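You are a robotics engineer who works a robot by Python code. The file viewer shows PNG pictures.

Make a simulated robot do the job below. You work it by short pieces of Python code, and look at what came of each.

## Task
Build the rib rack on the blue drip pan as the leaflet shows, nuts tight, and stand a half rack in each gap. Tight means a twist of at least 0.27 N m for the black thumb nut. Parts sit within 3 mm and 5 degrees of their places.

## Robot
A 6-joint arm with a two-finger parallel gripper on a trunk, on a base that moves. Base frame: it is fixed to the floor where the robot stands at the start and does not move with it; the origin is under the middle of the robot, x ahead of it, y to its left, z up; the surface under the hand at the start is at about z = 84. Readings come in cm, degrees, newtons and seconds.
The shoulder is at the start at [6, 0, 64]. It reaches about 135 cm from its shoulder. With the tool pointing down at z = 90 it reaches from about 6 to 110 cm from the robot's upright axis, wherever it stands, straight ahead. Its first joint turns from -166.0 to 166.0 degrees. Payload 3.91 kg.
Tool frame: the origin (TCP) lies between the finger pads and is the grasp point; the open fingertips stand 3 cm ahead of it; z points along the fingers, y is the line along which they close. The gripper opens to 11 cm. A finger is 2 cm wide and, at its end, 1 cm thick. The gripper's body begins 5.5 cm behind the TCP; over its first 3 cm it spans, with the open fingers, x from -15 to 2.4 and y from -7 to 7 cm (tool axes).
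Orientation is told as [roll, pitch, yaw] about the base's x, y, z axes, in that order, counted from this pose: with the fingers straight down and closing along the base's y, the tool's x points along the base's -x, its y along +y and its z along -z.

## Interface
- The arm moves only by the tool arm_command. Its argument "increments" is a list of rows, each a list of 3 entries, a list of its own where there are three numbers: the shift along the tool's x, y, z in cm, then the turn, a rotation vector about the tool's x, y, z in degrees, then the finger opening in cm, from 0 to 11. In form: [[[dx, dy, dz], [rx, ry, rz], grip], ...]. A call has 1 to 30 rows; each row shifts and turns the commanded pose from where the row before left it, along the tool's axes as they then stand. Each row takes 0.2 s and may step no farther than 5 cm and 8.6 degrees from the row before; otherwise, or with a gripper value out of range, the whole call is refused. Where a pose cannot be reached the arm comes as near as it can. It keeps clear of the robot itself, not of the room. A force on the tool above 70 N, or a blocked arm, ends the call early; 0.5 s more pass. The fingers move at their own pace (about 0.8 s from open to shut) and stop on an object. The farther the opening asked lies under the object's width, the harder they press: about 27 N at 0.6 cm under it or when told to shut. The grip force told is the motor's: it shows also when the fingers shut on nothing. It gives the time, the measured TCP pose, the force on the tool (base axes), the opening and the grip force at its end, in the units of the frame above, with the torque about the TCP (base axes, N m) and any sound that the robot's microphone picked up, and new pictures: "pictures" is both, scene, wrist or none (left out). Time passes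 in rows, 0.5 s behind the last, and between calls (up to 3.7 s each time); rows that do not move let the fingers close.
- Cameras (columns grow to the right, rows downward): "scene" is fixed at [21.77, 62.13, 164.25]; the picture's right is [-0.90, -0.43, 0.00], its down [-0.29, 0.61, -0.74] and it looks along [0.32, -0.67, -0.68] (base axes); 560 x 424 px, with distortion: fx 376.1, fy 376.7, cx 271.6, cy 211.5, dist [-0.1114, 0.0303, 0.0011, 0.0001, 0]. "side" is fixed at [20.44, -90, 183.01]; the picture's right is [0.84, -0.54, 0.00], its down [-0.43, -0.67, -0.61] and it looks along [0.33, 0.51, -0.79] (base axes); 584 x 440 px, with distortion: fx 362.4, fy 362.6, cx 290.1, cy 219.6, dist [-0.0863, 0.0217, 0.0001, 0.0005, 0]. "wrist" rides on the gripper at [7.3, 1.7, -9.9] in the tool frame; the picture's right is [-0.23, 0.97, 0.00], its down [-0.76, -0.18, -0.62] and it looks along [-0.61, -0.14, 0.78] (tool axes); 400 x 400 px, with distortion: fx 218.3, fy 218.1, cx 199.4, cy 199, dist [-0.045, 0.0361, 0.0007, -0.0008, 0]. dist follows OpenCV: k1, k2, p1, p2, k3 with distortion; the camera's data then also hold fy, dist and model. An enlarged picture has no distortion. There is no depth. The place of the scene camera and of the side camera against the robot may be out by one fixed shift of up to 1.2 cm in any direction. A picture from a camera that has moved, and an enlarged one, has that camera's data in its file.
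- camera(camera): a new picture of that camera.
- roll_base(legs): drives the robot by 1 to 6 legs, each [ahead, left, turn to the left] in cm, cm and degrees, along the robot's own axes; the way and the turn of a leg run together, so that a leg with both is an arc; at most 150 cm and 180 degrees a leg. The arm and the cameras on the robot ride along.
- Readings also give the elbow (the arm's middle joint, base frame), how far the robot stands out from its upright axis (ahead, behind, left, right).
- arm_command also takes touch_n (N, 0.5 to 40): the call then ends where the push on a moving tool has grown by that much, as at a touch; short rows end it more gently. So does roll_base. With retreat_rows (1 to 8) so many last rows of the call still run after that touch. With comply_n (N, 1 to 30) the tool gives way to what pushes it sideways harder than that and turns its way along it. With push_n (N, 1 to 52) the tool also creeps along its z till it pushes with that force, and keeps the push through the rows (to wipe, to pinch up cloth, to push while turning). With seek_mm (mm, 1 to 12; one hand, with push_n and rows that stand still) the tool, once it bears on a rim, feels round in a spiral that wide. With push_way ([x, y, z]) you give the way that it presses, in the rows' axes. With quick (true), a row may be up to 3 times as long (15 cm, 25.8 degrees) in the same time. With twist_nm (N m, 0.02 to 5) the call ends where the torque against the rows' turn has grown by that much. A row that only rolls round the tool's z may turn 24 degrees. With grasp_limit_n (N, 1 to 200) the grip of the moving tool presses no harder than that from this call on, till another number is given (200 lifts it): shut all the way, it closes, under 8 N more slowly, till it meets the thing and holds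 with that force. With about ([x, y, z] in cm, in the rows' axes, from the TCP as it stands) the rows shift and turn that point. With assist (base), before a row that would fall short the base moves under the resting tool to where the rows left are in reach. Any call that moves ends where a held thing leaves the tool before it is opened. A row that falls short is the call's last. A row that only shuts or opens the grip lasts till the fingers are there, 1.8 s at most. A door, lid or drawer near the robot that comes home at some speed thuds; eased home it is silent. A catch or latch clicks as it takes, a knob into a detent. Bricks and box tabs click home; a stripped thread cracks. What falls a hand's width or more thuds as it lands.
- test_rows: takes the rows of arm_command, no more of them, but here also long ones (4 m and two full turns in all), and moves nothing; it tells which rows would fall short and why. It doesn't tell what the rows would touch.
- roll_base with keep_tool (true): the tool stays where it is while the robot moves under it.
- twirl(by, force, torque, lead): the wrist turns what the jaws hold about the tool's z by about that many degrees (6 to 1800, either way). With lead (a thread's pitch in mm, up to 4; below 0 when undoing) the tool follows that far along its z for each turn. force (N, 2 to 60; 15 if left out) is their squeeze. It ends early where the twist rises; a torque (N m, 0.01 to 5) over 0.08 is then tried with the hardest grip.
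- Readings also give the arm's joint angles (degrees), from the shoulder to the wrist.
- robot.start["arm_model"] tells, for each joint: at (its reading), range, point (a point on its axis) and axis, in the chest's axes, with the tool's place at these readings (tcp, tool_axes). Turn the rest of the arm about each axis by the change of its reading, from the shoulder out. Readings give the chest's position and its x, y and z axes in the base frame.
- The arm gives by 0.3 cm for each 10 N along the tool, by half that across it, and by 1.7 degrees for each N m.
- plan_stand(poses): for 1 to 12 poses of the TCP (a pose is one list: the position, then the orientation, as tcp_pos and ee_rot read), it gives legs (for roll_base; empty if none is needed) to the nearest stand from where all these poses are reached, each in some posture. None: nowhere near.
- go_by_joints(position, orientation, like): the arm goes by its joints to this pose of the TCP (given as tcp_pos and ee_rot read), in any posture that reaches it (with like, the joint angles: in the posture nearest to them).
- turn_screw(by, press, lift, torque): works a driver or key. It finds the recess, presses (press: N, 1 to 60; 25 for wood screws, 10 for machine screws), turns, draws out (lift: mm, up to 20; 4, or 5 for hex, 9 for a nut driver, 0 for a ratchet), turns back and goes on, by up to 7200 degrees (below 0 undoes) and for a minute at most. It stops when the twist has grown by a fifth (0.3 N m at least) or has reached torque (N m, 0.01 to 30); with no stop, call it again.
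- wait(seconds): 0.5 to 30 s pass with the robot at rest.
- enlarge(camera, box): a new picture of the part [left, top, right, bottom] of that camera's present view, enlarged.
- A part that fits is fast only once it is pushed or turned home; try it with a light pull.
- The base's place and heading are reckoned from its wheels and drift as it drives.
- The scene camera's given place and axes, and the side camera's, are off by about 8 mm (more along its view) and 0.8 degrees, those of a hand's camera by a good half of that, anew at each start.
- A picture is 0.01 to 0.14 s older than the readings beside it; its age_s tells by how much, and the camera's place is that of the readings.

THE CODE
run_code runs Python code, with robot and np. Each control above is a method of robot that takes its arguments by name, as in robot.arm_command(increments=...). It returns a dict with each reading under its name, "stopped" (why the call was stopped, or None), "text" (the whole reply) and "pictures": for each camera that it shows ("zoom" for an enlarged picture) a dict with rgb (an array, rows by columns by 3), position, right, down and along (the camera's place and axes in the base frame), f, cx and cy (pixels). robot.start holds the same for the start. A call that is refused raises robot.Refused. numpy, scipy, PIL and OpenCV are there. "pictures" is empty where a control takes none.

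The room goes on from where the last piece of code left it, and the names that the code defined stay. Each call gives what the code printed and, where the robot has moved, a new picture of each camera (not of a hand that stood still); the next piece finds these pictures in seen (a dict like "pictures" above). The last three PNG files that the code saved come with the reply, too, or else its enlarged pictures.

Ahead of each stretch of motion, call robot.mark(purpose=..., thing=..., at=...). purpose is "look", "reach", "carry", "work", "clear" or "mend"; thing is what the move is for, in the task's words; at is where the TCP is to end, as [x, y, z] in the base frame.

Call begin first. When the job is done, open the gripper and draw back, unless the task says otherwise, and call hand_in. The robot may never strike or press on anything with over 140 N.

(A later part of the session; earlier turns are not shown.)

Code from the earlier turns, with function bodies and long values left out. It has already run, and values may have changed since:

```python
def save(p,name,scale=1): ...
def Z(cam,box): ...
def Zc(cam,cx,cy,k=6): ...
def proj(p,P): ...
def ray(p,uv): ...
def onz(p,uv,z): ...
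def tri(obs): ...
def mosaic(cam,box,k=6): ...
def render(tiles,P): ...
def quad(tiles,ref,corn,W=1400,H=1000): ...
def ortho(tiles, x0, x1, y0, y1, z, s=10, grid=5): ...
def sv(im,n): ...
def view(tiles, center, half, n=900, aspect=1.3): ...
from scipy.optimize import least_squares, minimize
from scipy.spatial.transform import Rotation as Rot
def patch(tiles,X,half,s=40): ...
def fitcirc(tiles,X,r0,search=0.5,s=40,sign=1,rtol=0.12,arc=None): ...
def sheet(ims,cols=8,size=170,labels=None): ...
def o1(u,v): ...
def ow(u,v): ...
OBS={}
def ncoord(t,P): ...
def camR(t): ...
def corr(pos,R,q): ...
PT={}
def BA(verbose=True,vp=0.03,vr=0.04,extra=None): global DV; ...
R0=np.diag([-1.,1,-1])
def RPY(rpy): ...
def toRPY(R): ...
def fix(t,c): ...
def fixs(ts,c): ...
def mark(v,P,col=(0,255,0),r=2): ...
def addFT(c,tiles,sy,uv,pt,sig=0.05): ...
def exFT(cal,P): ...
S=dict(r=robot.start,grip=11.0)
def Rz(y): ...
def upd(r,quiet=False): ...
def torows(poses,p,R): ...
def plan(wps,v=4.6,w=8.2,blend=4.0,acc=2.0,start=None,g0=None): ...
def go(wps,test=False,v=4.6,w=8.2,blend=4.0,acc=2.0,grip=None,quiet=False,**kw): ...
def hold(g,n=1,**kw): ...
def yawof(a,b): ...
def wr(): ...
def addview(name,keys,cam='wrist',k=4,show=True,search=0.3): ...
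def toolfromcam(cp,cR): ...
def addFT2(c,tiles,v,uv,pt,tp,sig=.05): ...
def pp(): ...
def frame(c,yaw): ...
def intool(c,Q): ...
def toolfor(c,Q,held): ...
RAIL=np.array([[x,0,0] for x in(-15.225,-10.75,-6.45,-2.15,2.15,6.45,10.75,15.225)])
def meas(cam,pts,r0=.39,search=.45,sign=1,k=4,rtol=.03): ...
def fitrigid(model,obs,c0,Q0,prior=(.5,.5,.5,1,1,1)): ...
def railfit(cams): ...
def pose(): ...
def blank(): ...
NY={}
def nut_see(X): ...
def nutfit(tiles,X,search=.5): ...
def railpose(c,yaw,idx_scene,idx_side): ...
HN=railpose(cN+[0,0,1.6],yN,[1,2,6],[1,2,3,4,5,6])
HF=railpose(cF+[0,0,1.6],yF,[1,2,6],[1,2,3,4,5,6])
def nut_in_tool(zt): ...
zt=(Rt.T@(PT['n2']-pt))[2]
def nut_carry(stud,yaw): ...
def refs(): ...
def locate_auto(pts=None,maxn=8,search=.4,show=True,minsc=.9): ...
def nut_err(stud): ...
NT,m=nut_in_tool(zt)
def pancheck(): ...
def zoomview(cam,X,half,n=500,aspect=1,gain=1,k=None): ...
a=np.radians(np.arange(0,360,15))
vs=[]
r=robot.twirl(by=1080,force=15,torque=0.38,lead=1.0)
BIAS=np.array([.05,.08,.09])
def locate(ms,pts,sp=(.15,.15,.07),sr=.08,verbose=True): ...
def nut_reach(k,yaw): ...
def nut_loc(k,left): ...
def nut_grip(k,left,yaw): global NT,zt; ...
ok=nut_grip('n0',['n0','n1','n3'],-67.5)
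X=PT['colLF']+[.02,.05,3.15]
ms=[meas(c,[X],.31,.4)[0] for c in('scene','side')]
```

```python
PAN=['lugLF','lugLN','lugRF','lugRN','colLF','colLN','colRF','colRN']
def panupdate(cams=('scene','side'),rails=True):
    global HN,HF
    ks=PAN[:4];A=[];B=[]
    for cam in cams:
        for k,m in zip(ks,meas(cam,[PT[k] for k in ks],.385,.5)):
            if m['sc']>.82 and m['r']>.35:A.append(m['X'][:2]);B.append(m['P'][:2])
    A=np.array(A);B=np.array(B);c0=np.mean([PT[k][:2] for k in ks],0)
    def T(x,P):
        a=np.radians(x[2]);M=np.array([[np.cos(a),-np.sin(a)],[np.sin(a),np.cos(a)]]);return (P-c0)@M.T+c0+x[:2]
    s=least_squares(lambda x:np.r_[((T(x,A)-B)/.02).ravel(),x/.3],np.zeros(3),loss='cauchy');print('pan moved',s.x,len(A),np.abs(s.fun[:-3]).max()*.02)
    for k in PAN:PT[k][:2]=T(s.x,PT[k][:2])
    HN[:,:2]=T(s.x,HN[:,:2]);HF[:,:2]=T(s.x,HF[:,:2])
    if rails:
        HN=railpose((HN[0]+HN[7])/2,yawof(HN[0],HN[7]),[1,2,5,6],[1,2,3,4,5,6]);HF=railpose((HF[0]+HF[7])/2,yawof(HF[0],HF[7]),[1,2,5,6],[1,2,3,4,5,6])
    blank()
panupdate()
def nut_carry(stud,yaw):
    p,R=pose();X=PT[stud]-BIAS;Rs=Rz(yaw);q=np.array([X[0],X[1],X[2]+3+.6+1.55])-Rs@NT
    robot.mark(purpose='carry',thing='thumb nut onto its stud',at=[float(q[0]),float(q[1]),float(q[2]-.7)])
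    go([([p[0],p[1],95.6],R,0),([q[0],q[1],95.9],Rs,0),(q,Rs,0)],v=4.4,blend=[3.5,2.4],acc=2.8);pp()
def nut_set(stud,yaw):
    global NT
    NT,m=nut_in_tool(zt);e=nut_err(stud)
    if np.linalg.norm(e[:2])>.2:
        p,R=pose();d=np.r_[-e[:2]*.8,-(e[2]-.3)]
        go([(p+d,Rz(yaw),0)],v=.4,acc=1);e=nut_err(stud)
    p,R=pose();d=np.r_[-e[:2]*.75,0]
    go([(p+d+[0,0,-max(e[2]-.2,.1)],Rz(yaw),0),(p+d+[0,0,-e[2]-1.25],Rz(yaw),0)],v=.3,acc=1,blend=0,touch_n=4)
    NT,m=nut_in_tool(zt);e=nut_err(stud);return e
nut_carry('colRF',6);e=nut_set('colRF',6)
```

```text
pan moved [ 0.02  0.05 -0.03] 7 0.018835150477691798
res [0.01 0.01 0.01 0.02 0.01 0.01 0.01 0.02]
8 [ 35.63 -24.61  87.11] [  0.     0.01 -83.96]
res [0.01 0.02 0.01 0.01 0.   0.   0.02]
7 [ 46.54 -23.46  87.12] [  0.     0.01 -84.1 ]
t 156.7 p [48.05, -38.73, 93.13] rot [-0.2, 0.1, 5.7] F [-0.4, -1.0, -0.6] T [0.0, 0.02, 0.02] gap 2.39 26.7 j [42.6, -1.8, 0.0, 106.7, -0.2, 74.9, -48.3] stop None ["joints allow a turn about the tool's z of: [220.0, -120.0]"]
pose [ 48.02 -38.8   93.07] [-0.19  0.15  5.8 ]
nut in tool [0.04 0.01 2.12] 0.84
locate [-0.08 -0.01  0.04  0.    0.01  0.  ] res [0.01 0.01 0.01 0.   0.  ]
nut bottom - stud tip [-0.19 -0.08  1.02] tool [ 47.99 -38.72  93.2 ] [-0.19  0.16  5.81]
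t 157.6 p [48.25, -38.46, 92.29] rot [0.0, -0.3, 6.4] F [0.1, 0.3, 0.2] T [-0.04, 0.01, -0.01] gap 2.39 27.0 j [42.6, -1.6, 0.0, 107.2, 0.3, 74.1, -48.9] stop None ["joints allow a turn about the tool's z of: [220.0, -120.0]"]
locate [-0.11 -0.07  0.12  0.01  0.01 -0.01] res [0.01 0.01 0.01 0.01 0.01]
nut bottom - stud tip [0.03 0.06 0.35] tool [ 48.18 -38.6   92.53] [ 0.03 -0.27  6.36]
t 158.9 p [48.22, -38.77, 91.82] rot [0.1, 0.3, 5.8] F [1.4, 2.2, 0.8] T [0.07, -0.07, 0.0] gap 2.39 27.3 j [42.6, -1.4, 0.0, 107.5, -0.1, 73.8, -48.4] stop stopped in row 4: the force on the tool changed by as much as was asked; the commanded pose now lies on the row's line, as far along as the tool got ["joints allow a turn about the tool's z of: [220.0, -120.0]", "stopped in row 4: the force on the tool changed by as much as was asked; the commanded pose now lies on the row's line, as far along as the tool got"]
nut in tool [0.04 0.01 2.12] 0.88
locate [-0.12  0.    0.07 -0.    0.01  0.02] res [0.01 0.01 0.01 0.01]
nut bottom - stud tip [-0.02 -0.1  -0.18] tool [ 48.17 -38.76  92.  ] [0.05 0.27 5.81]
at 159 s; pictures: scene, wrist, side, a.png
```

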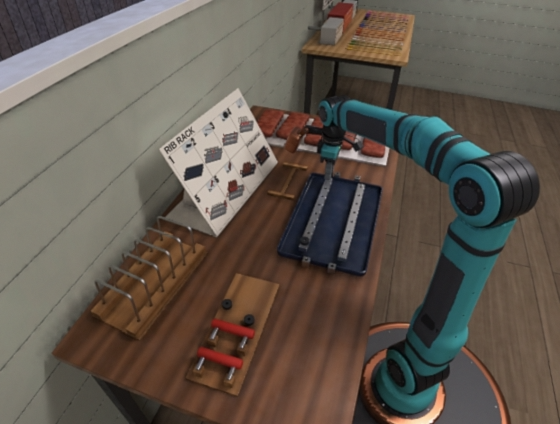

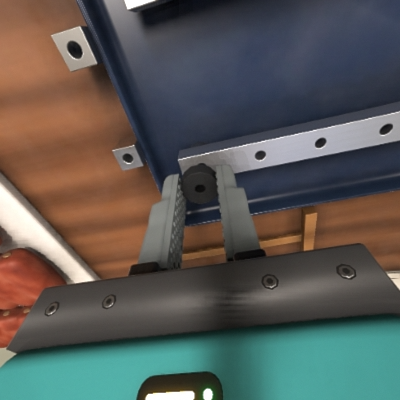

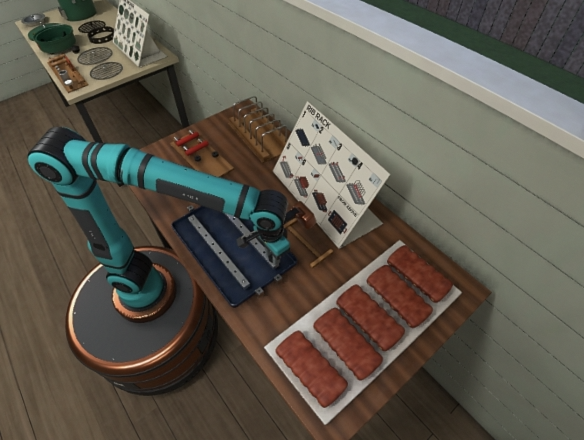

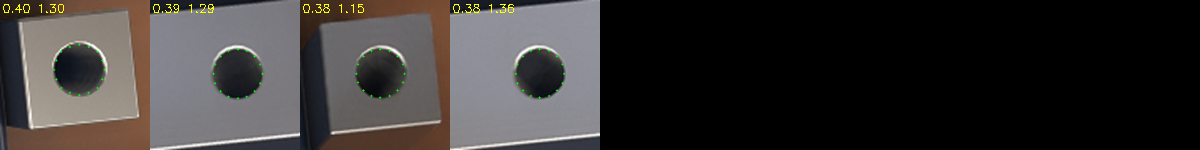

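```python
def nut_screw(stud,e,turn=(14,22,22,22,22,22,22,20,14)):
    p,R=pose()
    robot.mark(purpose='work',thing='screw the thumb nut tight',at=[float(p[0]),float(p[1]),float(p[2]-1.25)])
    rows=[[[0,0,0],[0,0,float(a)],0] for a in turn];rows[0][0]=[float(x) for x in R.T@np.r_[-e[:2]*.6,0]]
    r=upd(robot.arm_command(increments=rows,push_n=4,twist_nm=.25))
    p2,_=pose();print('sank',p[2]-p2[2])
    if r['stopped'] or p[2]-p2[2]<.55: print('CHECK');return False
    for i in range(3):
        r=robot.twirl(by=1800,force=15,torque=0.38,lead=1.0);upd(r);S['grip']=r['finger_gap']
        if r['stopped']:break
    pp();pancheck();return True
nut_screw('colRF',e,(14,22,24,24,24,24,24,22,20,12))
```

```text
t 159.8 p [48.23, -38.86, 93.06] rot [-0.3, 0.1, 0.8] F [0.1, 0.2, 1.3] T [0.0, 0.05, 0.01] gap 2.35 26.9 j [42.7, -1.5, 0.0, 106.5, -0.1, 74.7, -43.4] stop stopped in row 2: the force on the tool passed its limit at 107 N (the readings are from after the stop); the commanded pose is now the measured one ["joints allow a turn about the tool's z of: [210.0, -130.0]", 'heard: thud', 'stops so far: 1, the hardest at 107 N', 'stopped in row 2: the force on the tool passed its limit at 107 N (the readings are from after the stop); the commanded pose is now the measured one']
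sank -1.205128048158528
CHECK
at 160 s; hardest force stop 107 N; pictures: scene, wrist, side
```

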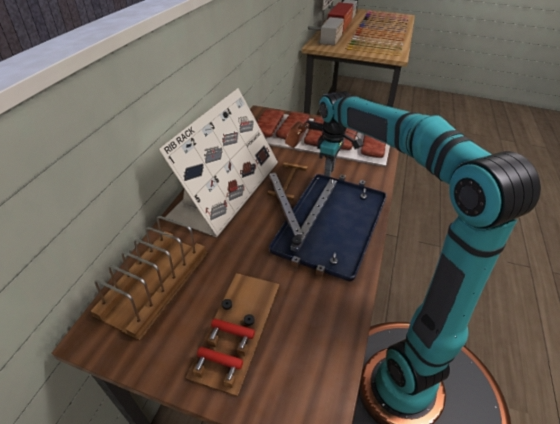

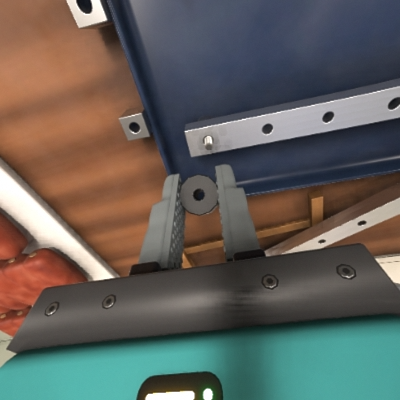

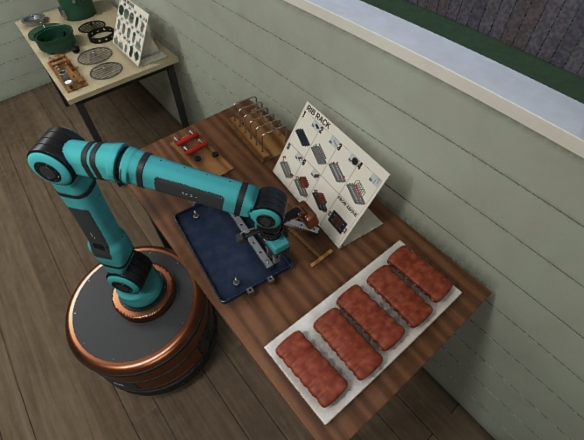

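```python
TS1=fixs(mosaic('side',[140,85,500,430]),'side');TC1=fixs(mosaic('scene',[50,90,410,424]),'scene')
sv(ortho(TS1,20,80,-62,25,85.5,16),'a.png');sv(ortho(TC1,20,80,-62,25,85.5,16),'b.png')
v=view(TC1,[52,-22,86],20,n=1000,aspect=1.2);sv(v['rgb'],'c.png')
```

```text
at 160 s; pictures: a.png, b.png, c.png
```

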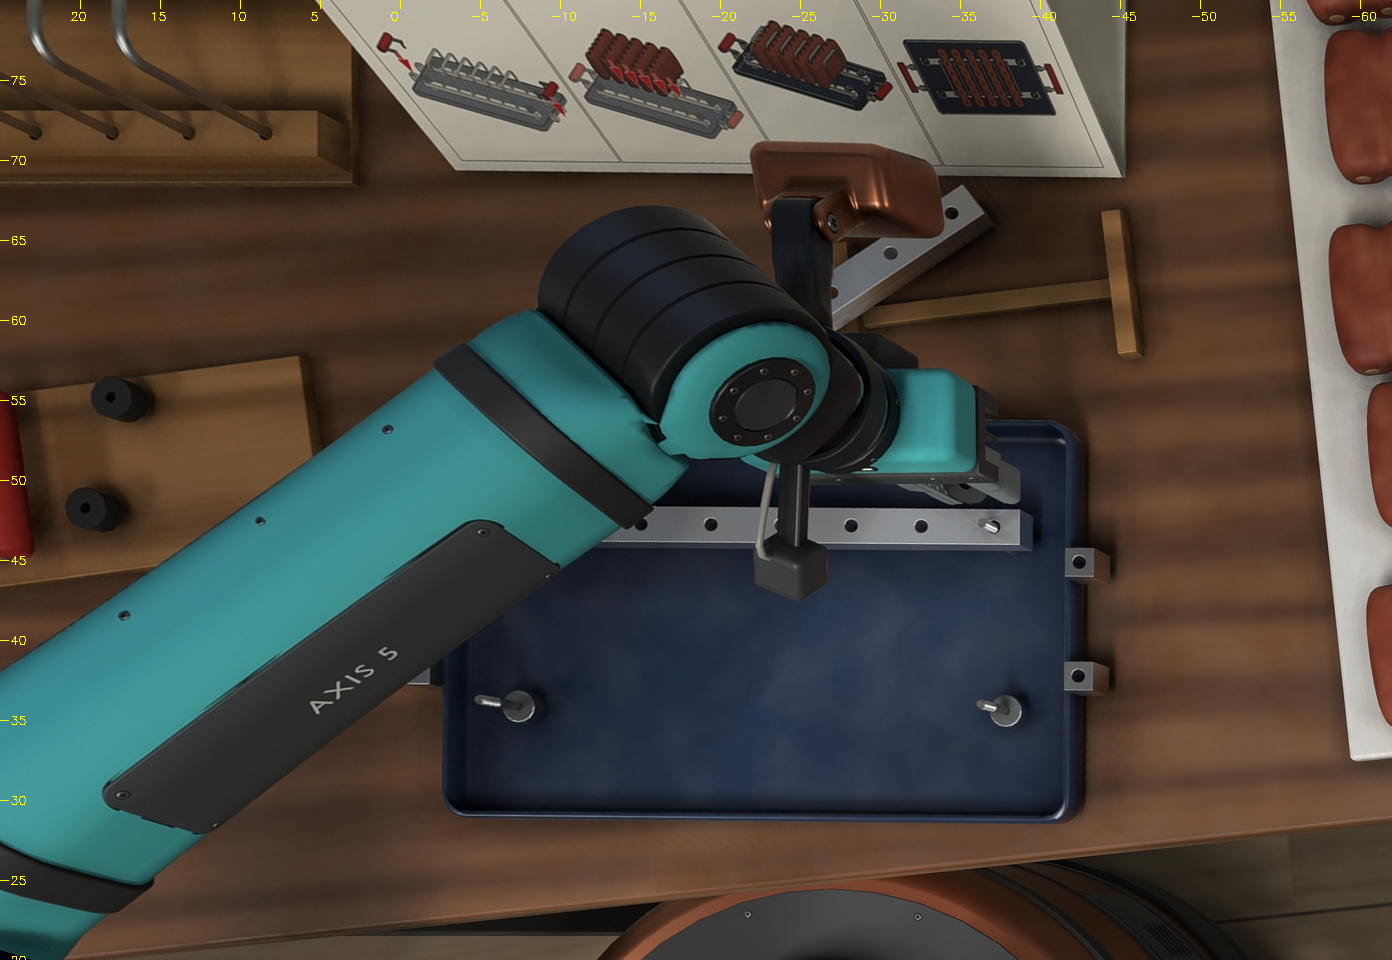

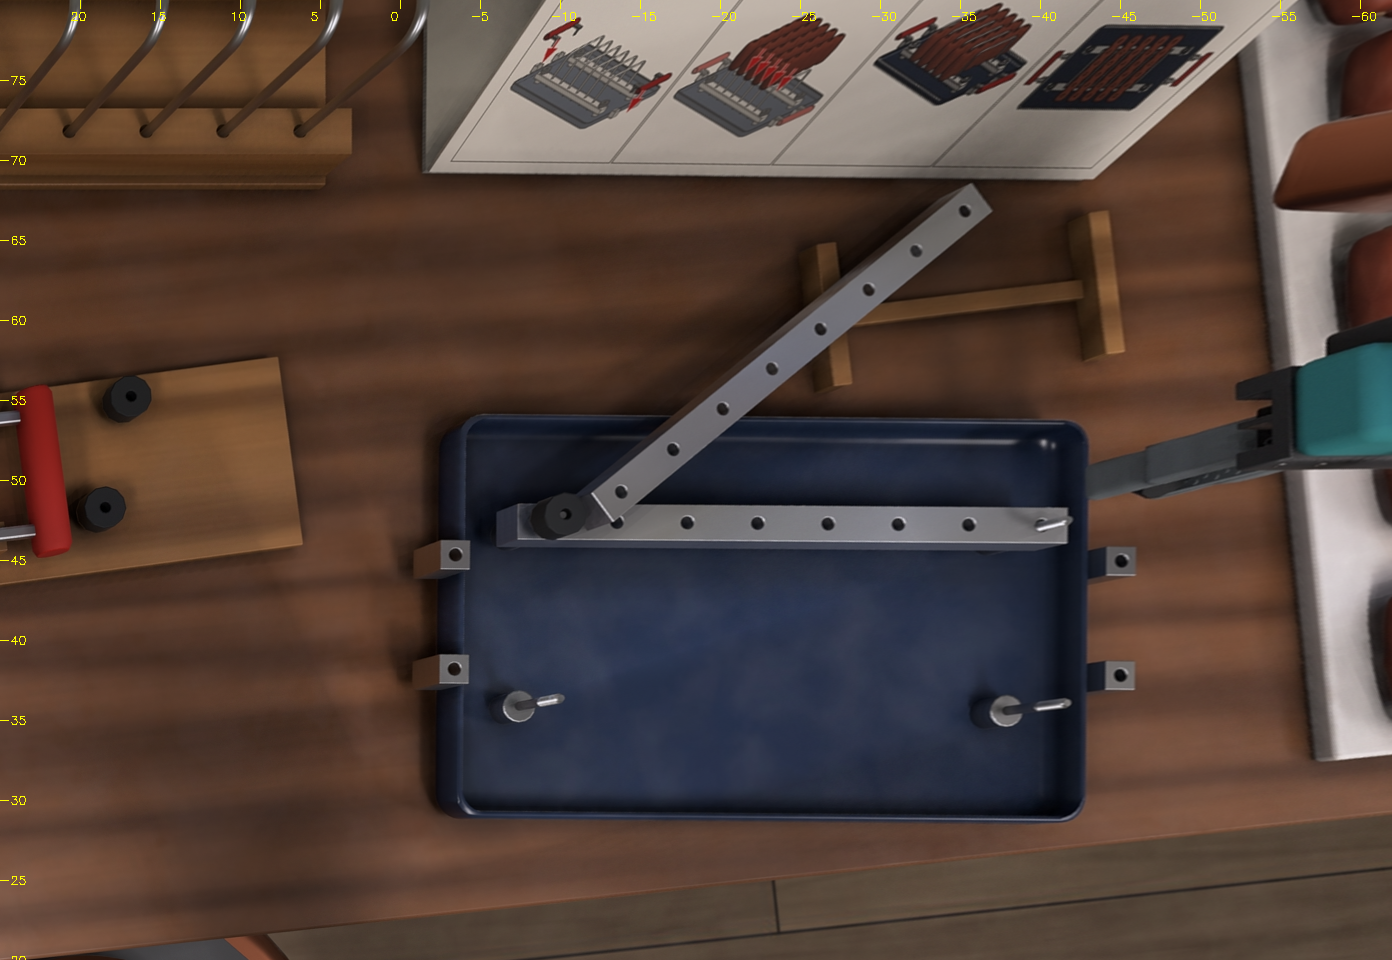

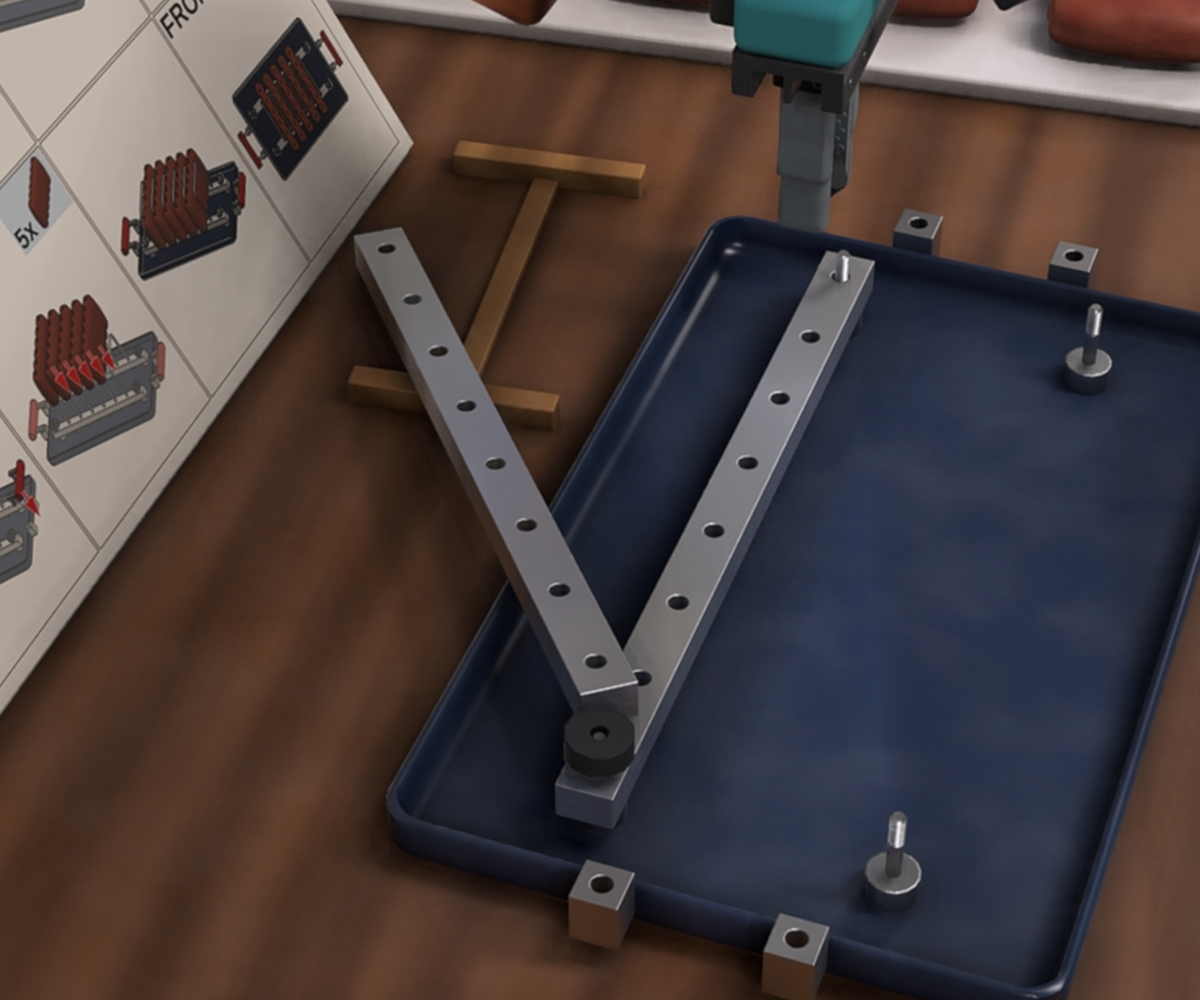

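```python
p,R=pose();X=p+R@[0,0,2.4]
vs=[zoomview('wrist',X,2.4,460,gain=1.6),zoomview('scene',X,2.4,460,gain=1.8),zoomview('side',X,2.4,460,gain=1.8)]
sv(np.hstack([v['rgb'] for v in vs]),'b.png')
def o2(u,v): return np.array([80-v/16,25-u/16,85.5])
# new pan pose
new={'colLN':o2(518,706),'colRN':o2(1005,711)}
for k in new:
    ms=[meas(c,[new[k]],1.0,.3,-1)[0] for c in('scene','side')];new[k]=np.mean([m['P'] for m in ms],0);print(k,[m['P'] for m in ms])
a=np.radians(yawof(new['colLN'],new['colRN'])-yawof(PT['colLN'],PT['colRN']));M=Rot.from_euler('z',a).as_matrix();c_old=(PT['colLN']+PT['colRN'])/2;c_new=(new['colLN']+new['colRN'])/2;c_new[2]=c_old[2]
PAN0={k:PT[k].copy() for k in PAN}
for k in PAN:PT[k]=M@(PT[k]-c_old)+c_new
HN=(HN-c_old)@M.T+c_new;HF=(HF-c_old)@M.T+c_new
panupdate(rails=False);print(np.degrees(a),np.mean([PT[k]-PAN0[k] for k in PAN],0))
HF=railpose((HF[0]+HF[7])/2,yawof(HF[0],HF[7]),[2,3,4,5,6],[2,3,5,6])
# thrown rail
sc=[(621,492),(673,449),(722,408),(772,368),(821,328),(868,289),(916,250),(964,210)];sd={5:(833,293),6:(890,253),7:(951,213)}
obs=[(i,m) for i,m in enumerate(meas('scene',[o2(*s) for s in sc],.39,.3))]+[(i,meas('side',[o2(*s)],.39,.3)[0]) for i,s in sd.items() if i>5]
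c,Q=fitrigid(RAIL,obs,np.array([57.5,-23,87.]),Rot.from_euler('zy',[-52,0],degrees=True).as_matrix(),(5,5,5,.1,20,20))
print(c,Rot.from_matrix(Q).as_euler('xyz',degrees=True),c+Q@RAIL[0],c+Q@RAIL[7]);cT,QT=c,Q
v=zoomview('scene',c+Q@RAIL[0],4,600,1.3,gain=1.3);v2=zoomview('side',c+Q@RAIL[7],4,600,1.3,gain=1.3)
for vv in(v,v2):mark(vv,[c+Q@[x,y,z] for x in(-16.85,16.85) for y in(-1.1,1.1) for z in(0,-1.6)])
sv(np.hstack([v['rgb'],v2['rgb']]),'a.png')
```

```text
colLN [array([35.87, -7.38, 85.5 ]), array([35.89, -7.39, 85.5 ])]
colRN [array([ 35.58, -37.86,  85.5 ]), array([ 35.59, -37.84,  85.5 ])]
pan moved [-0.   -0.    0.01] 6 0.01627914126676444
-6.580760028381661 [0.19 1.43 0.  ]
res [0.02 0.   0.   0.   0.02 0.01 0.   0.01]
8 [ 46.79 -22.75  87.12] [ -0.    -0.   -90.42]
res [0.01 0.01 0.   0.01 0.01 0.01 0.03 0.03 0.03 0.04]
[ 57.34 -22.65  87.39] [ -0.03   5.42 -52.65] [ 48.14 -10.6   88.83] [ 66.53 -34.7   85.96]
at 160 s; pictures: b.png, a.png
```

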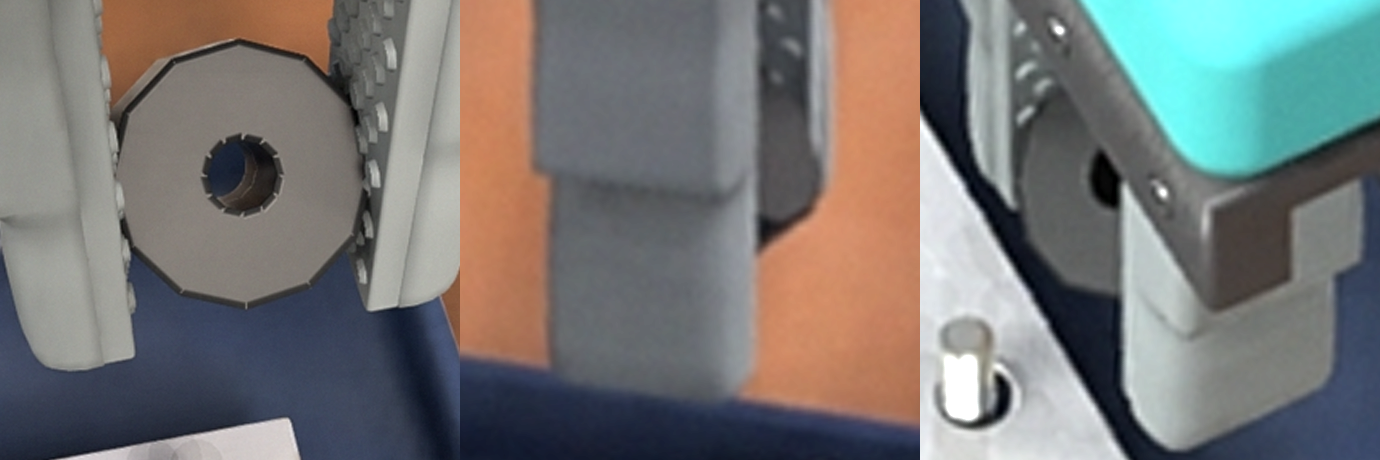

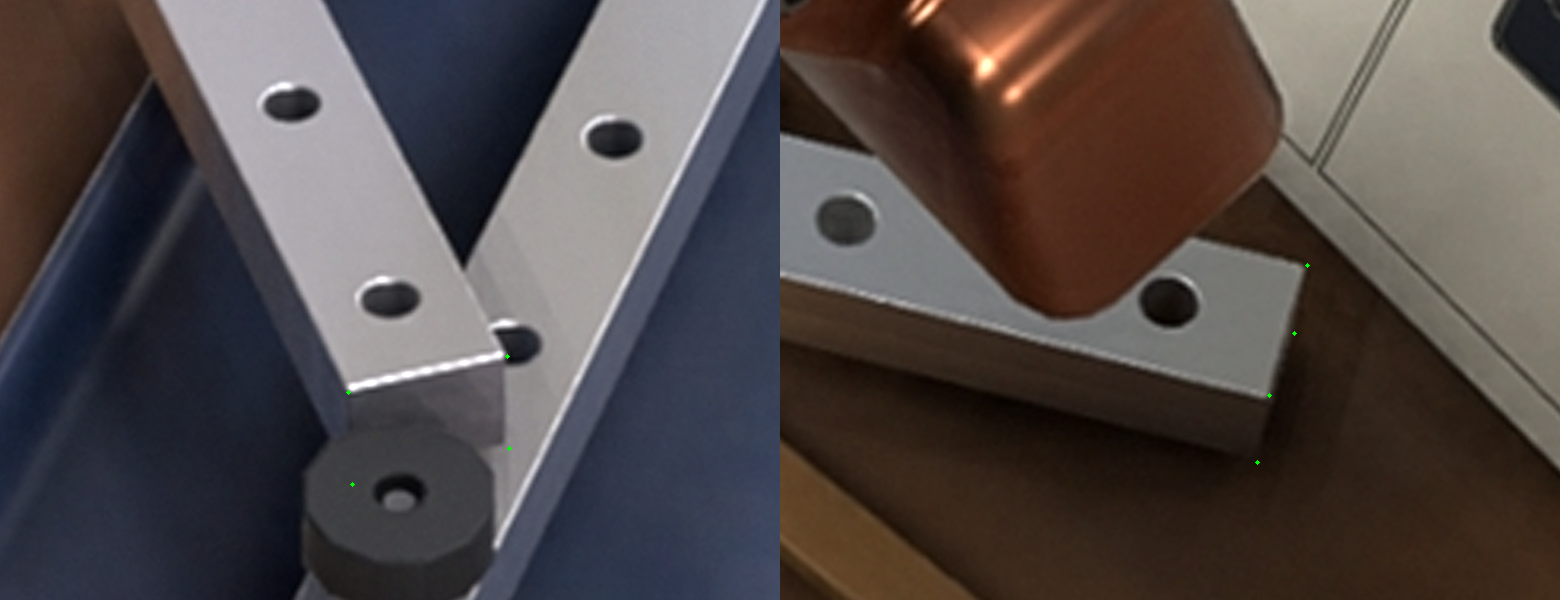

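```python
p,R=pose();Rp=RPY([0,16,0]);q=np.array([52.5,-49.5,87.9])
robot.mark(purpose='mend',thing='set the cocked thumb nut down',at=[52.5,-49.5,86.9])
S['grip']=0
go([([q[0],q[1],93.3],Rp,0),(q,Rp,0)],v=3,blend=3,acc=2.5);pp()
p,R=pose()
go([(p+[0,0,-1.6],R,0)],v=.25,acc=1,touch_n=3);pp()
p,R=pose();sv(np.hstack([zoomview(c,p+R@[0,0,2.2],2.6,500,gain=1.5)['rgb'] for c in('wrist','side')]),'a.png')
```

```text
t 162.1 p [52.51, -49.47, 87.84] rot [0.1, 15.4, -0.3] F [0.4, 0.2, 0.0] T [-0.01, 0.01, 0.01] gap 2.35 26.6 j [43.7, 13.1, 0.0, 95.0, -10.6, 83.3, -41.1] stop None ["joints allow a turn about the tool's z of: [210.0, -130.0]", 'stops so far: 1, the hardest at 107 N']
pose [ 52.45 -49.5   87.92] [ 0.13 15.45 -0.25]
t 163.8 p [52.48, -49.56, 87.24] rot [0.1, 15.4, -0.3] F [-0.4, -1.0, 0.0] T [0.03, 0.0, 0.0] gap 2.35 27.3 j [43.7, 13.4, 0.0, 95.5, -10.6, 82.5, -41.0] stop stopped in row 6: the force on the tool changed by as much as was asked; the commanded pose now lies on the row's line, as far along as the tool got ["joints allow a turn about the tool's z of: [210.0, -130.0]", 'stops so far: 1, the hardest at 107 N', "stopped in row 6: the force on the tool changed by as much as was asked; the commanded pose now lies on the row's line, as far along as the tool got"]
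pose [ 52.46 -49.59  87.17] [ 0.12 15.44 -0.25]
at 164 s; pictures: scene, wrist, side, a.png
```

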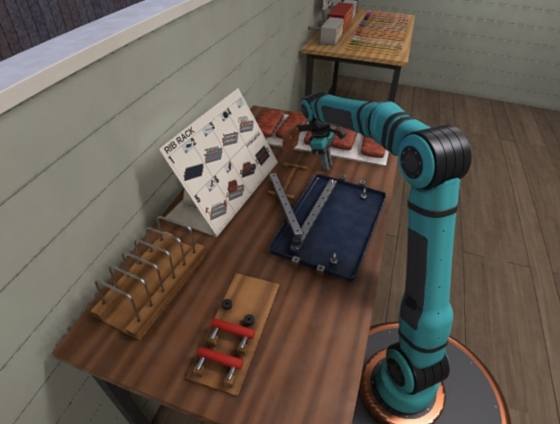

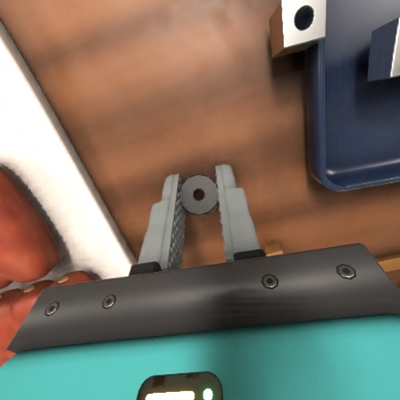

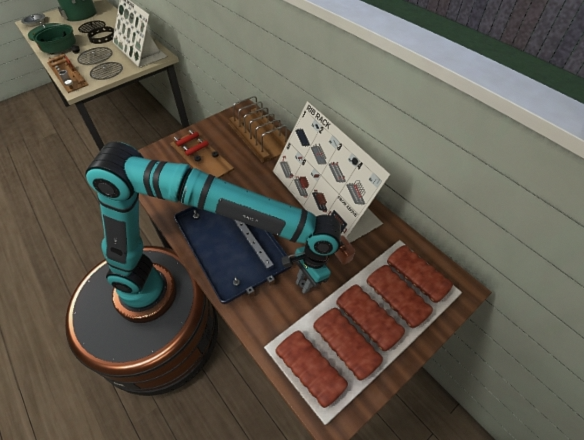

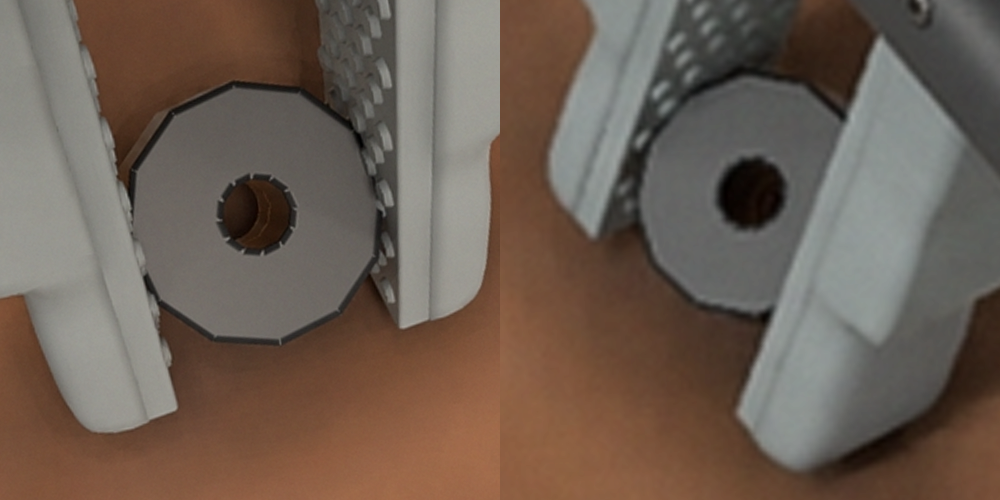

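```python
hold(3.8);p,R=pose()
Rg=QT@R0;qg=cT+QT@[0,0,1.62]-BIAS
robot.mark(purpose='mend',thing='pick up the thrown rail',at=[float(x) for x in qg])
go([(p+[.6,0,6.5],RPY([0,12,0]),3.8),(qg+QT@[0,0,6],Rg,3.8),(qg+QT@[0,0,1.9],Rg,3.8)],v=4.2,blend=[3,3],acc=2.6);pp()
idx=[1,2,3,4,5];ms=meas('wrist',[cT+QT@RAIL[i] for i in idx],.395,.5);ok=[m for m in ms if m and m['sc']>.9]
pt,Rt=locate(ok,[m['X'] for m in ok]);print('rail in tool',Rt.T@(cT-pt))
sv(np.hstack([zoomview(c,[52,-49.5,84.8],2.6,400,gain=1.5)['rgb'] for c in('scene','side')]),'a.png')
```

```text
t 164.4 p [52.52, -49.56, 87.21] rot [0.1, 15.4, -0.3] F [0.3, 1.1, -0.1] T [-0.05, 0.02, -0.05] gap 3.85 0.1 j [43.7, 13.4, 0.0, 95.5, -10.6, 82.5, -41.0] stop None ['mean force: [0.03, 0.12, 0.28]', "joints allow a turn about the tool's z of: [210.0, -130.0]", 'stops so far: 1, the hardest at 107 N']
t 167.4 p [57.56, -22.75, 90.82] rot [-0.4, 5.3, -52.6] F [-0.7, 0.9, 0.2] T [0.0, -0.01, 0.0] gap 3.85 0.0 j [24.7, -0.5, 0.0, 107.8, 2.2, 77.4, 27.3] stop None ["joints allow a turn about the tool's z of: [140.0, -200.0]", 'stops so far: 1, the hardest at 107 N']
pose [ 57.58 -22.77  90.72] [ -0.36   5.36 -52.56]
locate [-0.04  0.05  0.02 -0.01 -0.   -0.02] res [0.02 0.01 0.01 0.01]
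rail in tool [-0.18 -0.19  3.43]
at 167 s; pictures: scene, wrist, side, a.png
```

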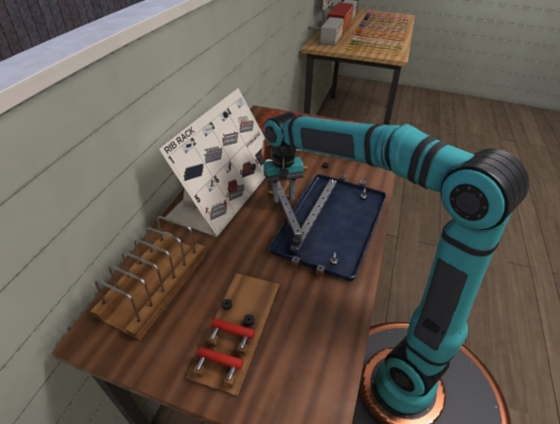

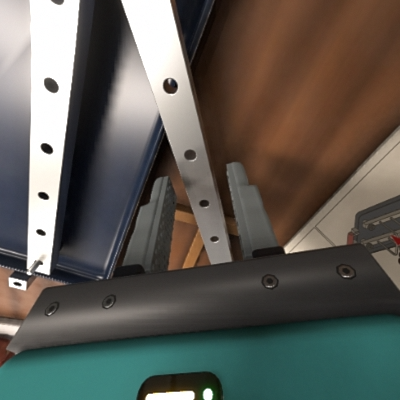

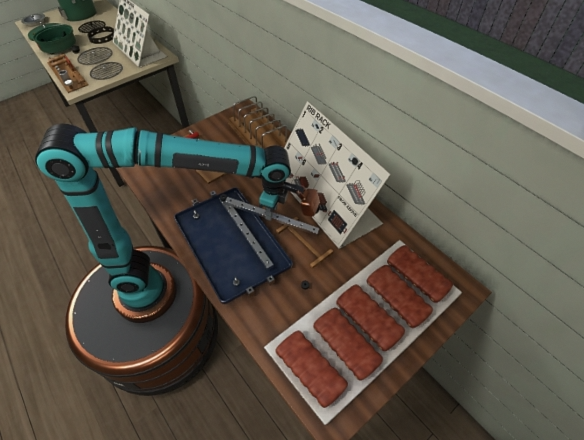

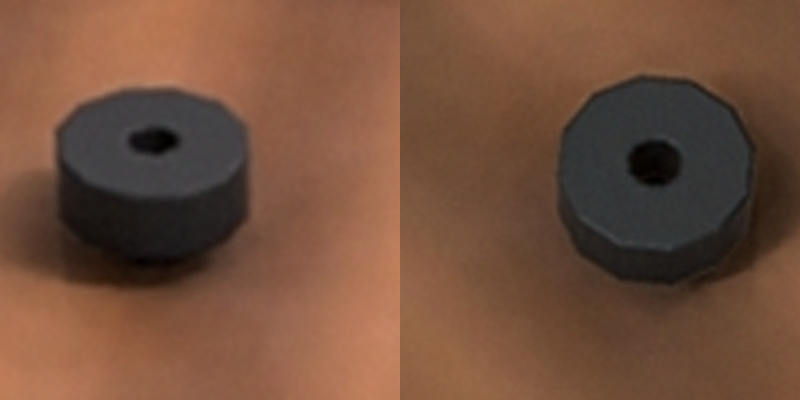

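```python
p,R=pose();d=cT+QT@[0,0,1.65]-pt
go([(p+d*[.85,.85,1],R,3.6)],v=1.2,acc=1.5)
hold(0);p,R=pose();pp()
held=(np.array([0,0,1.65]),R0.copy())
ms=meas('wrist',[cT+QT@RAIL[i] for i in(2,3,4,5)],.395,.5);ok=[m for m in ms if m and m['sc']>.9];pt,Rt=locate(ok,[m['X'] for m in ok]);hh=Rt.T@(cT-pt);hh[1]=0;held=(hh,R0.copy());print(hh)
cN=(PT['colLN']+PT['colRN'])/2;yN=yawof(PT['colLN'],PT['colRN'])
q,Qt=toolfor(*frame(cN+[0,0,3+1.6+0.7]-BIAS,yN),held);print(q,toRPY(Qt))
robot.mark(purpose='mend',thing='thrown rail back onto the near studs',at=[float(q[0]),float(q[1]),float(q[2]-3.7)])
go([(p+[.25,-.35,6.6],R,0),([q[0],q[1],95.4],Qt,0),(q,Qt,0)],v=3.4,w=7,blend=[2.6,2.2],acc=3);pp()
c,Q=railfit(dict(scene=[0,1,2],side=[6,7]));print(PT['colLN'],PT['colRN'])
```

```text
t 168.6 p [57.45, -23.06, 88.91] rot [-0.4, 5.4, -52.5] F [0.2, 0.0, -0.6] T [-0.04, -0.02, 0.0] gap 3.63 0.0 j [24.9, 0.0, 0.0, 109.3, 2.2, 75.5, 26.9] stop None ["joints allow a turn about the tool's z of: [140.0, -200.0]", 'stops so far: 1, the hardest at 107 N']
t 169.2 p [57.43, -23.08, 88.92] rot [-0.4, 5.5, -52.5] F [1.2, 0.9, 0.9] T [0.0, -0.03, -0.01] gap 2.19 26.9 j [25.0, 0.0, 0.0, 109.3, 2.3, 75.5, 26.8] stop None ['mean force: [0.45, 0.31, 0.5]', "joints allow a turn about the tool's z of: [140.0, -200.0]", 'stops so far: 1, the hardest at 107 N']
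pose [ 57.38 -23.09  88.82] [ -0.33   5.5  -52.5 ]
locate [ 0.12  0.05 -0.05  0.    0.   -0.02] res [0.02 0.   0.01]
[0.23 0.   1.49]
[ 35.68 -22.93  92.21] [  0.     0.   -90.54]
t 172.2 p [35.71, -22.86, 92.45] rot [0.1, 0.1, -90.7] F [0.2, -0.1, -3.1] T [0.03, 0.01, -0.01] gap 2.19 26.8 j [37.7, -21.1, 0.0, 124.2, 0.2, 76.7, 53.0] stop None ["joints allow a turn about the tool's z of: [120.0, -220.0]", 'stops so far: 1, the hardest at 107 N']
pose [ 35.73 -22.9   92.41] [  0.15   0.05 -90.64]
scene 0 [0.13 0.11 0.  ] 1.01
scene 1 [0.12 0.1  0.  ] 0.97
scene 2 [0.11 0.08 0.  ] 1.02
side 6 [0.05 0.24 0.  ] 0.7
side 7 [0.05 0.29 0.  ] 1.2
res [0.   0.   0.01 0.02 0.02]
rail [ 35.8  -22.5   91.03] [  0.15  -0.19 -90.83] ends [36.03 -7.28 90.98] [ 35.58 -37.73  91.08]
[35.88 -7.4  85.51] [ 35.59 -37.84  85.52]
at 172 s; pictures: scene, wrist, side, a.png
```

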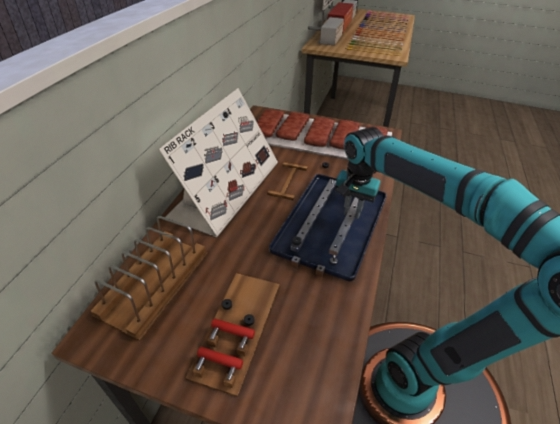

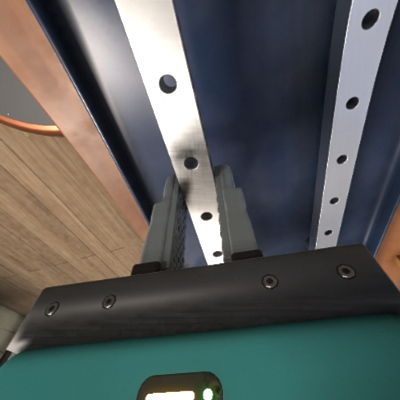

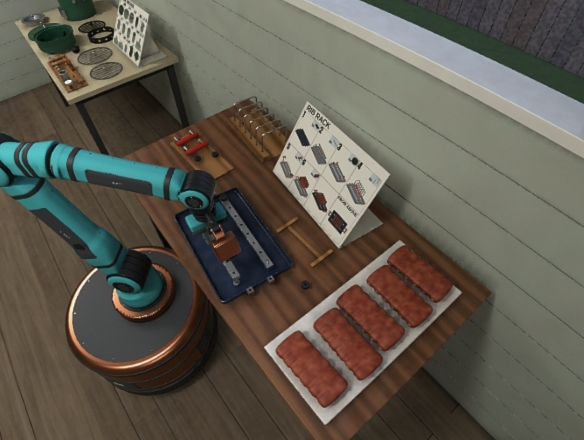

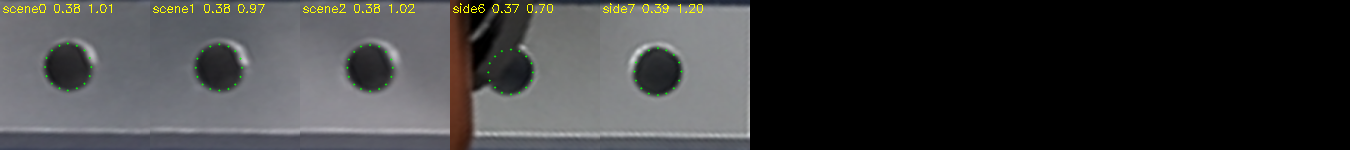

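```python
p,R=pose();held=intool(c,Q)
d=cN+[0,0,4.85]-c;d[:2]*=.7;print(d)
go([(p+d,Rot.from_euler('z',.15,degrees=True).as_matrix()@R,0)],v=.4,acc=1);pp()
c,Q=railfit(dict(scene=[0,1,2],side=[7]))
e0=(c+Q@RAIL[0]-PT['colLN'])[:2];e1=(c+Q@RAIL[7]-PT['colRN'])[:2];print(e0,e1)
if max(np.linalg.norm(e0),np.linalg.norm(e1))<.16:
    p,R=pose();held=intool(c,Q);d=np.r_[-(e0+e1)/2*.55,0]
    go([(p+d+[0,0,-.3],R,0),(p+d+[0,0,-3.6],R,0)],v=.35,acc=1,blend=0,touch_n=8);pp()
    c,Q=railfit(dict(scene=[1,2],side=[6]))
```

```text
[-0.05 -0.08 -0.66]
t 173.3 p [35.59, -22.9, 91.63] rot [0.1, 0.1, -90.7] F [0.1, -0.5, -2.1] T [-0.02, 0.01, 0.01] gap 2.19 27.7 j [37.9, -21.0, 0.0, 124.9, 0.1, 76.0, 52.8] stop None ["joints allow a turn about the tool's z of: [120.0, -220.0]", 'stops so far: 1, the hardest at 107 N']
pose [ 35.61 -22.89  91.71] [  0.15   0.07 -90.7 ]
scene 0 [-0.07 -0.1   0.  ] 1.0
scene 1 [-0.06 -0.1   0.  ] 0.97
scene 2 [-0.05 -0.09  0.  ] 1.02
side 7 [-0.01 -0.09  0.  ] 1.24
res [0. 0. 0. 0.]
rail [ 35.64 -22.56  90.33] [  0.15  -0.04 -90.76] ends [35.85 -7.34 90.32] [ 35.44 -37.79  90.34]
[-0.03  0.06] [-0.15  0.05]
t 176.4 p [35.73, -22.83, 88.53] rot [0.1, 0.0, -90.7] F [-0.5, 0.1, -2.5] T [-0.03, -0.05, 0.03] gap 2.19 26.7 j [37.8, -20.3, 0.0, 127.8, 0.1, 72.4, 52.8] stop stopped in row 12: the force on the tool changed by as much as was asked; the commanded pose now lies on the row's line, as far along as the tool got ["joints allow a turn about the tool's z of: [120.0, -220.0]", 'stops so far: 1, the hardest at 107 N', "stopped in row 12: the force on the tool changed by as much as was asked; the commanded pose now lies on the row's line, as far along as the tool got"]
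pose [ 35.67 -22.9   88.48] [  0.13   0.05 -90.62]
scene 1 [ 0.02 -0.04  0.  ] 1.09
scene 2 [ 0.01 -0.06  0.  ] 1.13
side 6 [-0.   -0.02  0.  ] 0.74
res [0. 0. 0.]
rail [ 35.71 -22.63  87.13] [  0.13  -0.25 -90.77] ends [35.92 -7.41 87.06] [ 35.51 -37.85  87.2 ]
at 176 s; pictures: scene, wrist, side, a.png
```

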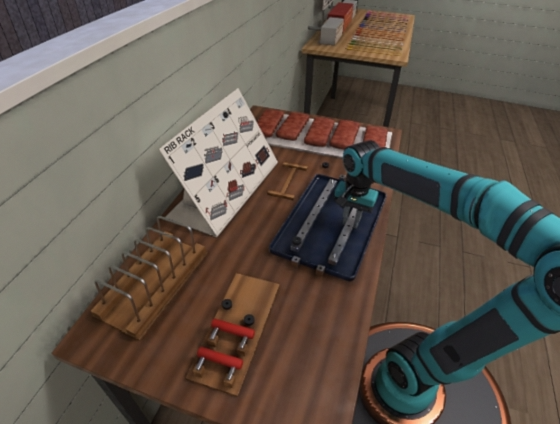

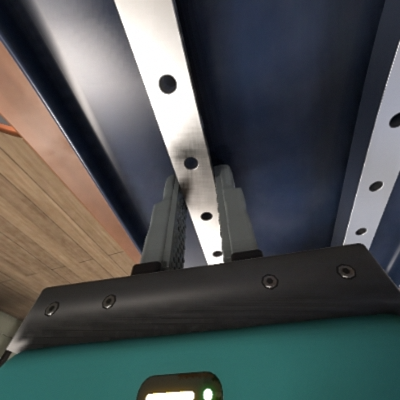

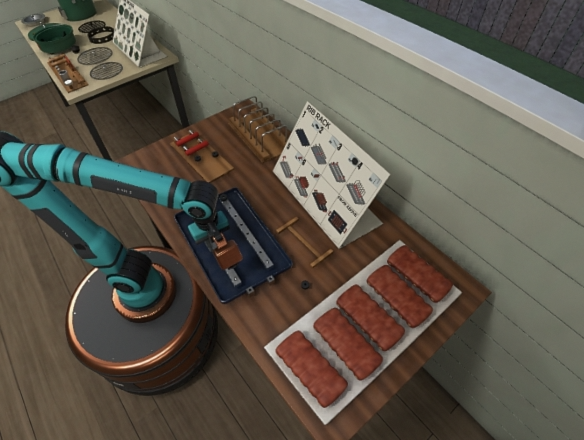

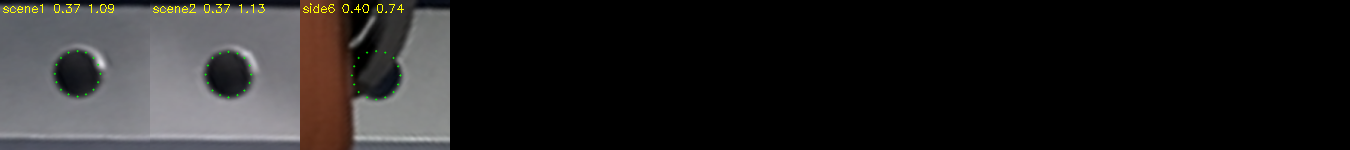

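```python
X=np.array([52,-49.9,85.29]);ms=[meas(c,[X],.31,.7)[0] for c in('scene','side')];print([(m['P'],round(m['sc'],2)) for m in ms])
b=fix(robot.camera(camera='side')['pictures']['side'],'side');t=fix(Zc('side',*proj(b,ms[1]['P'])),'side')
P,a,sc,im,co=nutfit([t],ms[1]['P'],.2);print(P,a,co);sv(im,'b.png')
PT['n0']=P;NY['n0']=a
for kk in [k for k in OBS if k[0]=='n0']:OBS.pop(kk)
cands=[a-90+30*i for i in range(-1,4)];print(cands)
```

```text
[(array([ 52.77, -49.99,  85.29]), np.float64(0.75)), (array([ 52.76, -49.69,  85.29]), np.float64(0.82))]
[ 52.76 -49.69  85.29] 17.25606634747257 [ 1.28  0.01 -0.01  0.01  0.01]
[np.float64(-102.74393365252743), np.float64(-72.74393365252743), np.float64(-42.74393365252743), np.float64(-12.743933652527431), np.float64(17.25606634747257)]
at 176 s; pictures: b.png
```

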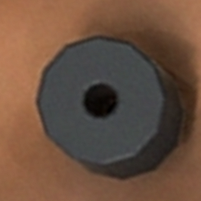

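```python
PT['n0']=tri([(dict(position=m['o'],right=np.array([1.,0,0]),down=np.array([0,1.,0]),along=(m['P']-m['o']),f=1,cx=0,cy=0),[0,0]) for m in ms])[0];print(PT['n0'])
p,R=pose()
robot.mark(purpose='clear',thing='near rail',at=[float(x) for x in p])
hold(3.8)
def nut_reach(k,yaw):
    X=PT[k]-BIAS;Rn=Rz(yaw);p,R=pose()
    robot.mark(purpose='reach',thing='black thumb nut',at=[float(X[0]),float(X[1]),float(X[2]+2)])
    zt=95.5
    go([([p[0],p[1],zt],R,3.8),([X[0],X[1],zt],Rn,3.8),([X[0],X[1],X[2]+3.8],Rn,3.8)],v=4.4,blend=[2.5,3],acc=2.6);pp()
def nut_grip(k,left,yaw,lim=9):
    global NT,zt
    o=nut_loc(k,left)
    if o is None:return False
    p,R=pose();d=PT[k]+[0,0,2.0]-o[0];d[:2]*=.75
    go([(p+d,R,3.6)],v=1.0,acc=1.5)
    o=nut_loc(k,left)
    if o is None or abs(o[2][0])>.16:return False
    zt=o[2][2];hold(0,grasp_limit_n=lim);NT,m=nut_in_tool(zt);return True
nut_reach('n0',-12.7)
ok=nut_grip('n0',['n0'],-12.7);print(ok)
```

```text
[ 52.71 -49.76  85.45]
t 177.6 p [35.65, -22.92, 88.45] rot [0.0, 0.1, -90.7] F [0.6, 0.5, -0.9] T [0.01, -0.01, 0.0] gap 3.77 0.2 j [37.8, -20.2, 0.0, 127.8, 0.1, 72.3, 52.9] stop None ['mean force: [-0.14, 0.18, -0.66]', "joints allow a turn about the tool's z of: [120.0, -220.0]", 'stops so far: 1, the hardest at 107 N']
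t 181.9 p [52.81, -49.79, 89.43] rot [0.0, 0.0, -12.8] F [0.1, -1.5, -0.8] T [0.01, 0.03, 0.0] gap 3.77 0.2 j [46.8, 9.4, 0.0, 97.5, 0.0, 72.9, -34.0] stop None ["joints allow a turn about the tool's z of: [200.0, -130.0]", 'stops so far: 1, the hardest at 107 N']
pose [ 52.77 -49.86  89.37] [  0.02   0.01 -12.82]
locate [-0.04 -0.09 -0.   -0.    0.    0.  ] res [0.]
['n0'] nut in tool [0.1  0.09 4.01]
t 183.2 p [52.88, -49.72, 87.21] rot [0.1, 0.1, -12.8] F [0.0, 0.2, 0.1] T [-0.02, -0.01, -0.01] gap 3.68 0.0 j [46.8, 9.9, 0.0, 99.2, 0.0, 70.8, -34.1] stop None ["joints allow a turn about the tool's z of: [200.0, -130.0]", 'stops so far: 1, the hardest at 107 N']
locate [-0.12 -0.07 -0.01 -0.    0.    0.  ] res [0.01]
['n0'] nut in tool [ 0.04 -0.    1.82]
t 184.8 p [52.84, -49.73, 87.26] rot [-0.2, 0.2, -12.4] F [-0.2, 0.7, -1.3] T [-0.01, 0.03, -0.03] gap 2.57 7.2 j [46.8, 9.8, 0.0, 99.2, -0.1, 70.8, -34.4] stop None ['mean force: [0.03, -0.16, -0.07]', "joints allow a turn about the tool's z of: [200.0, -130.0]", 'stops so far: 1, the hardest at 107 N']
nut in tool [-0.04  0.02  1.82] 0.73
True
at 185 s; pictures: scene, wrist, side, a.png
```

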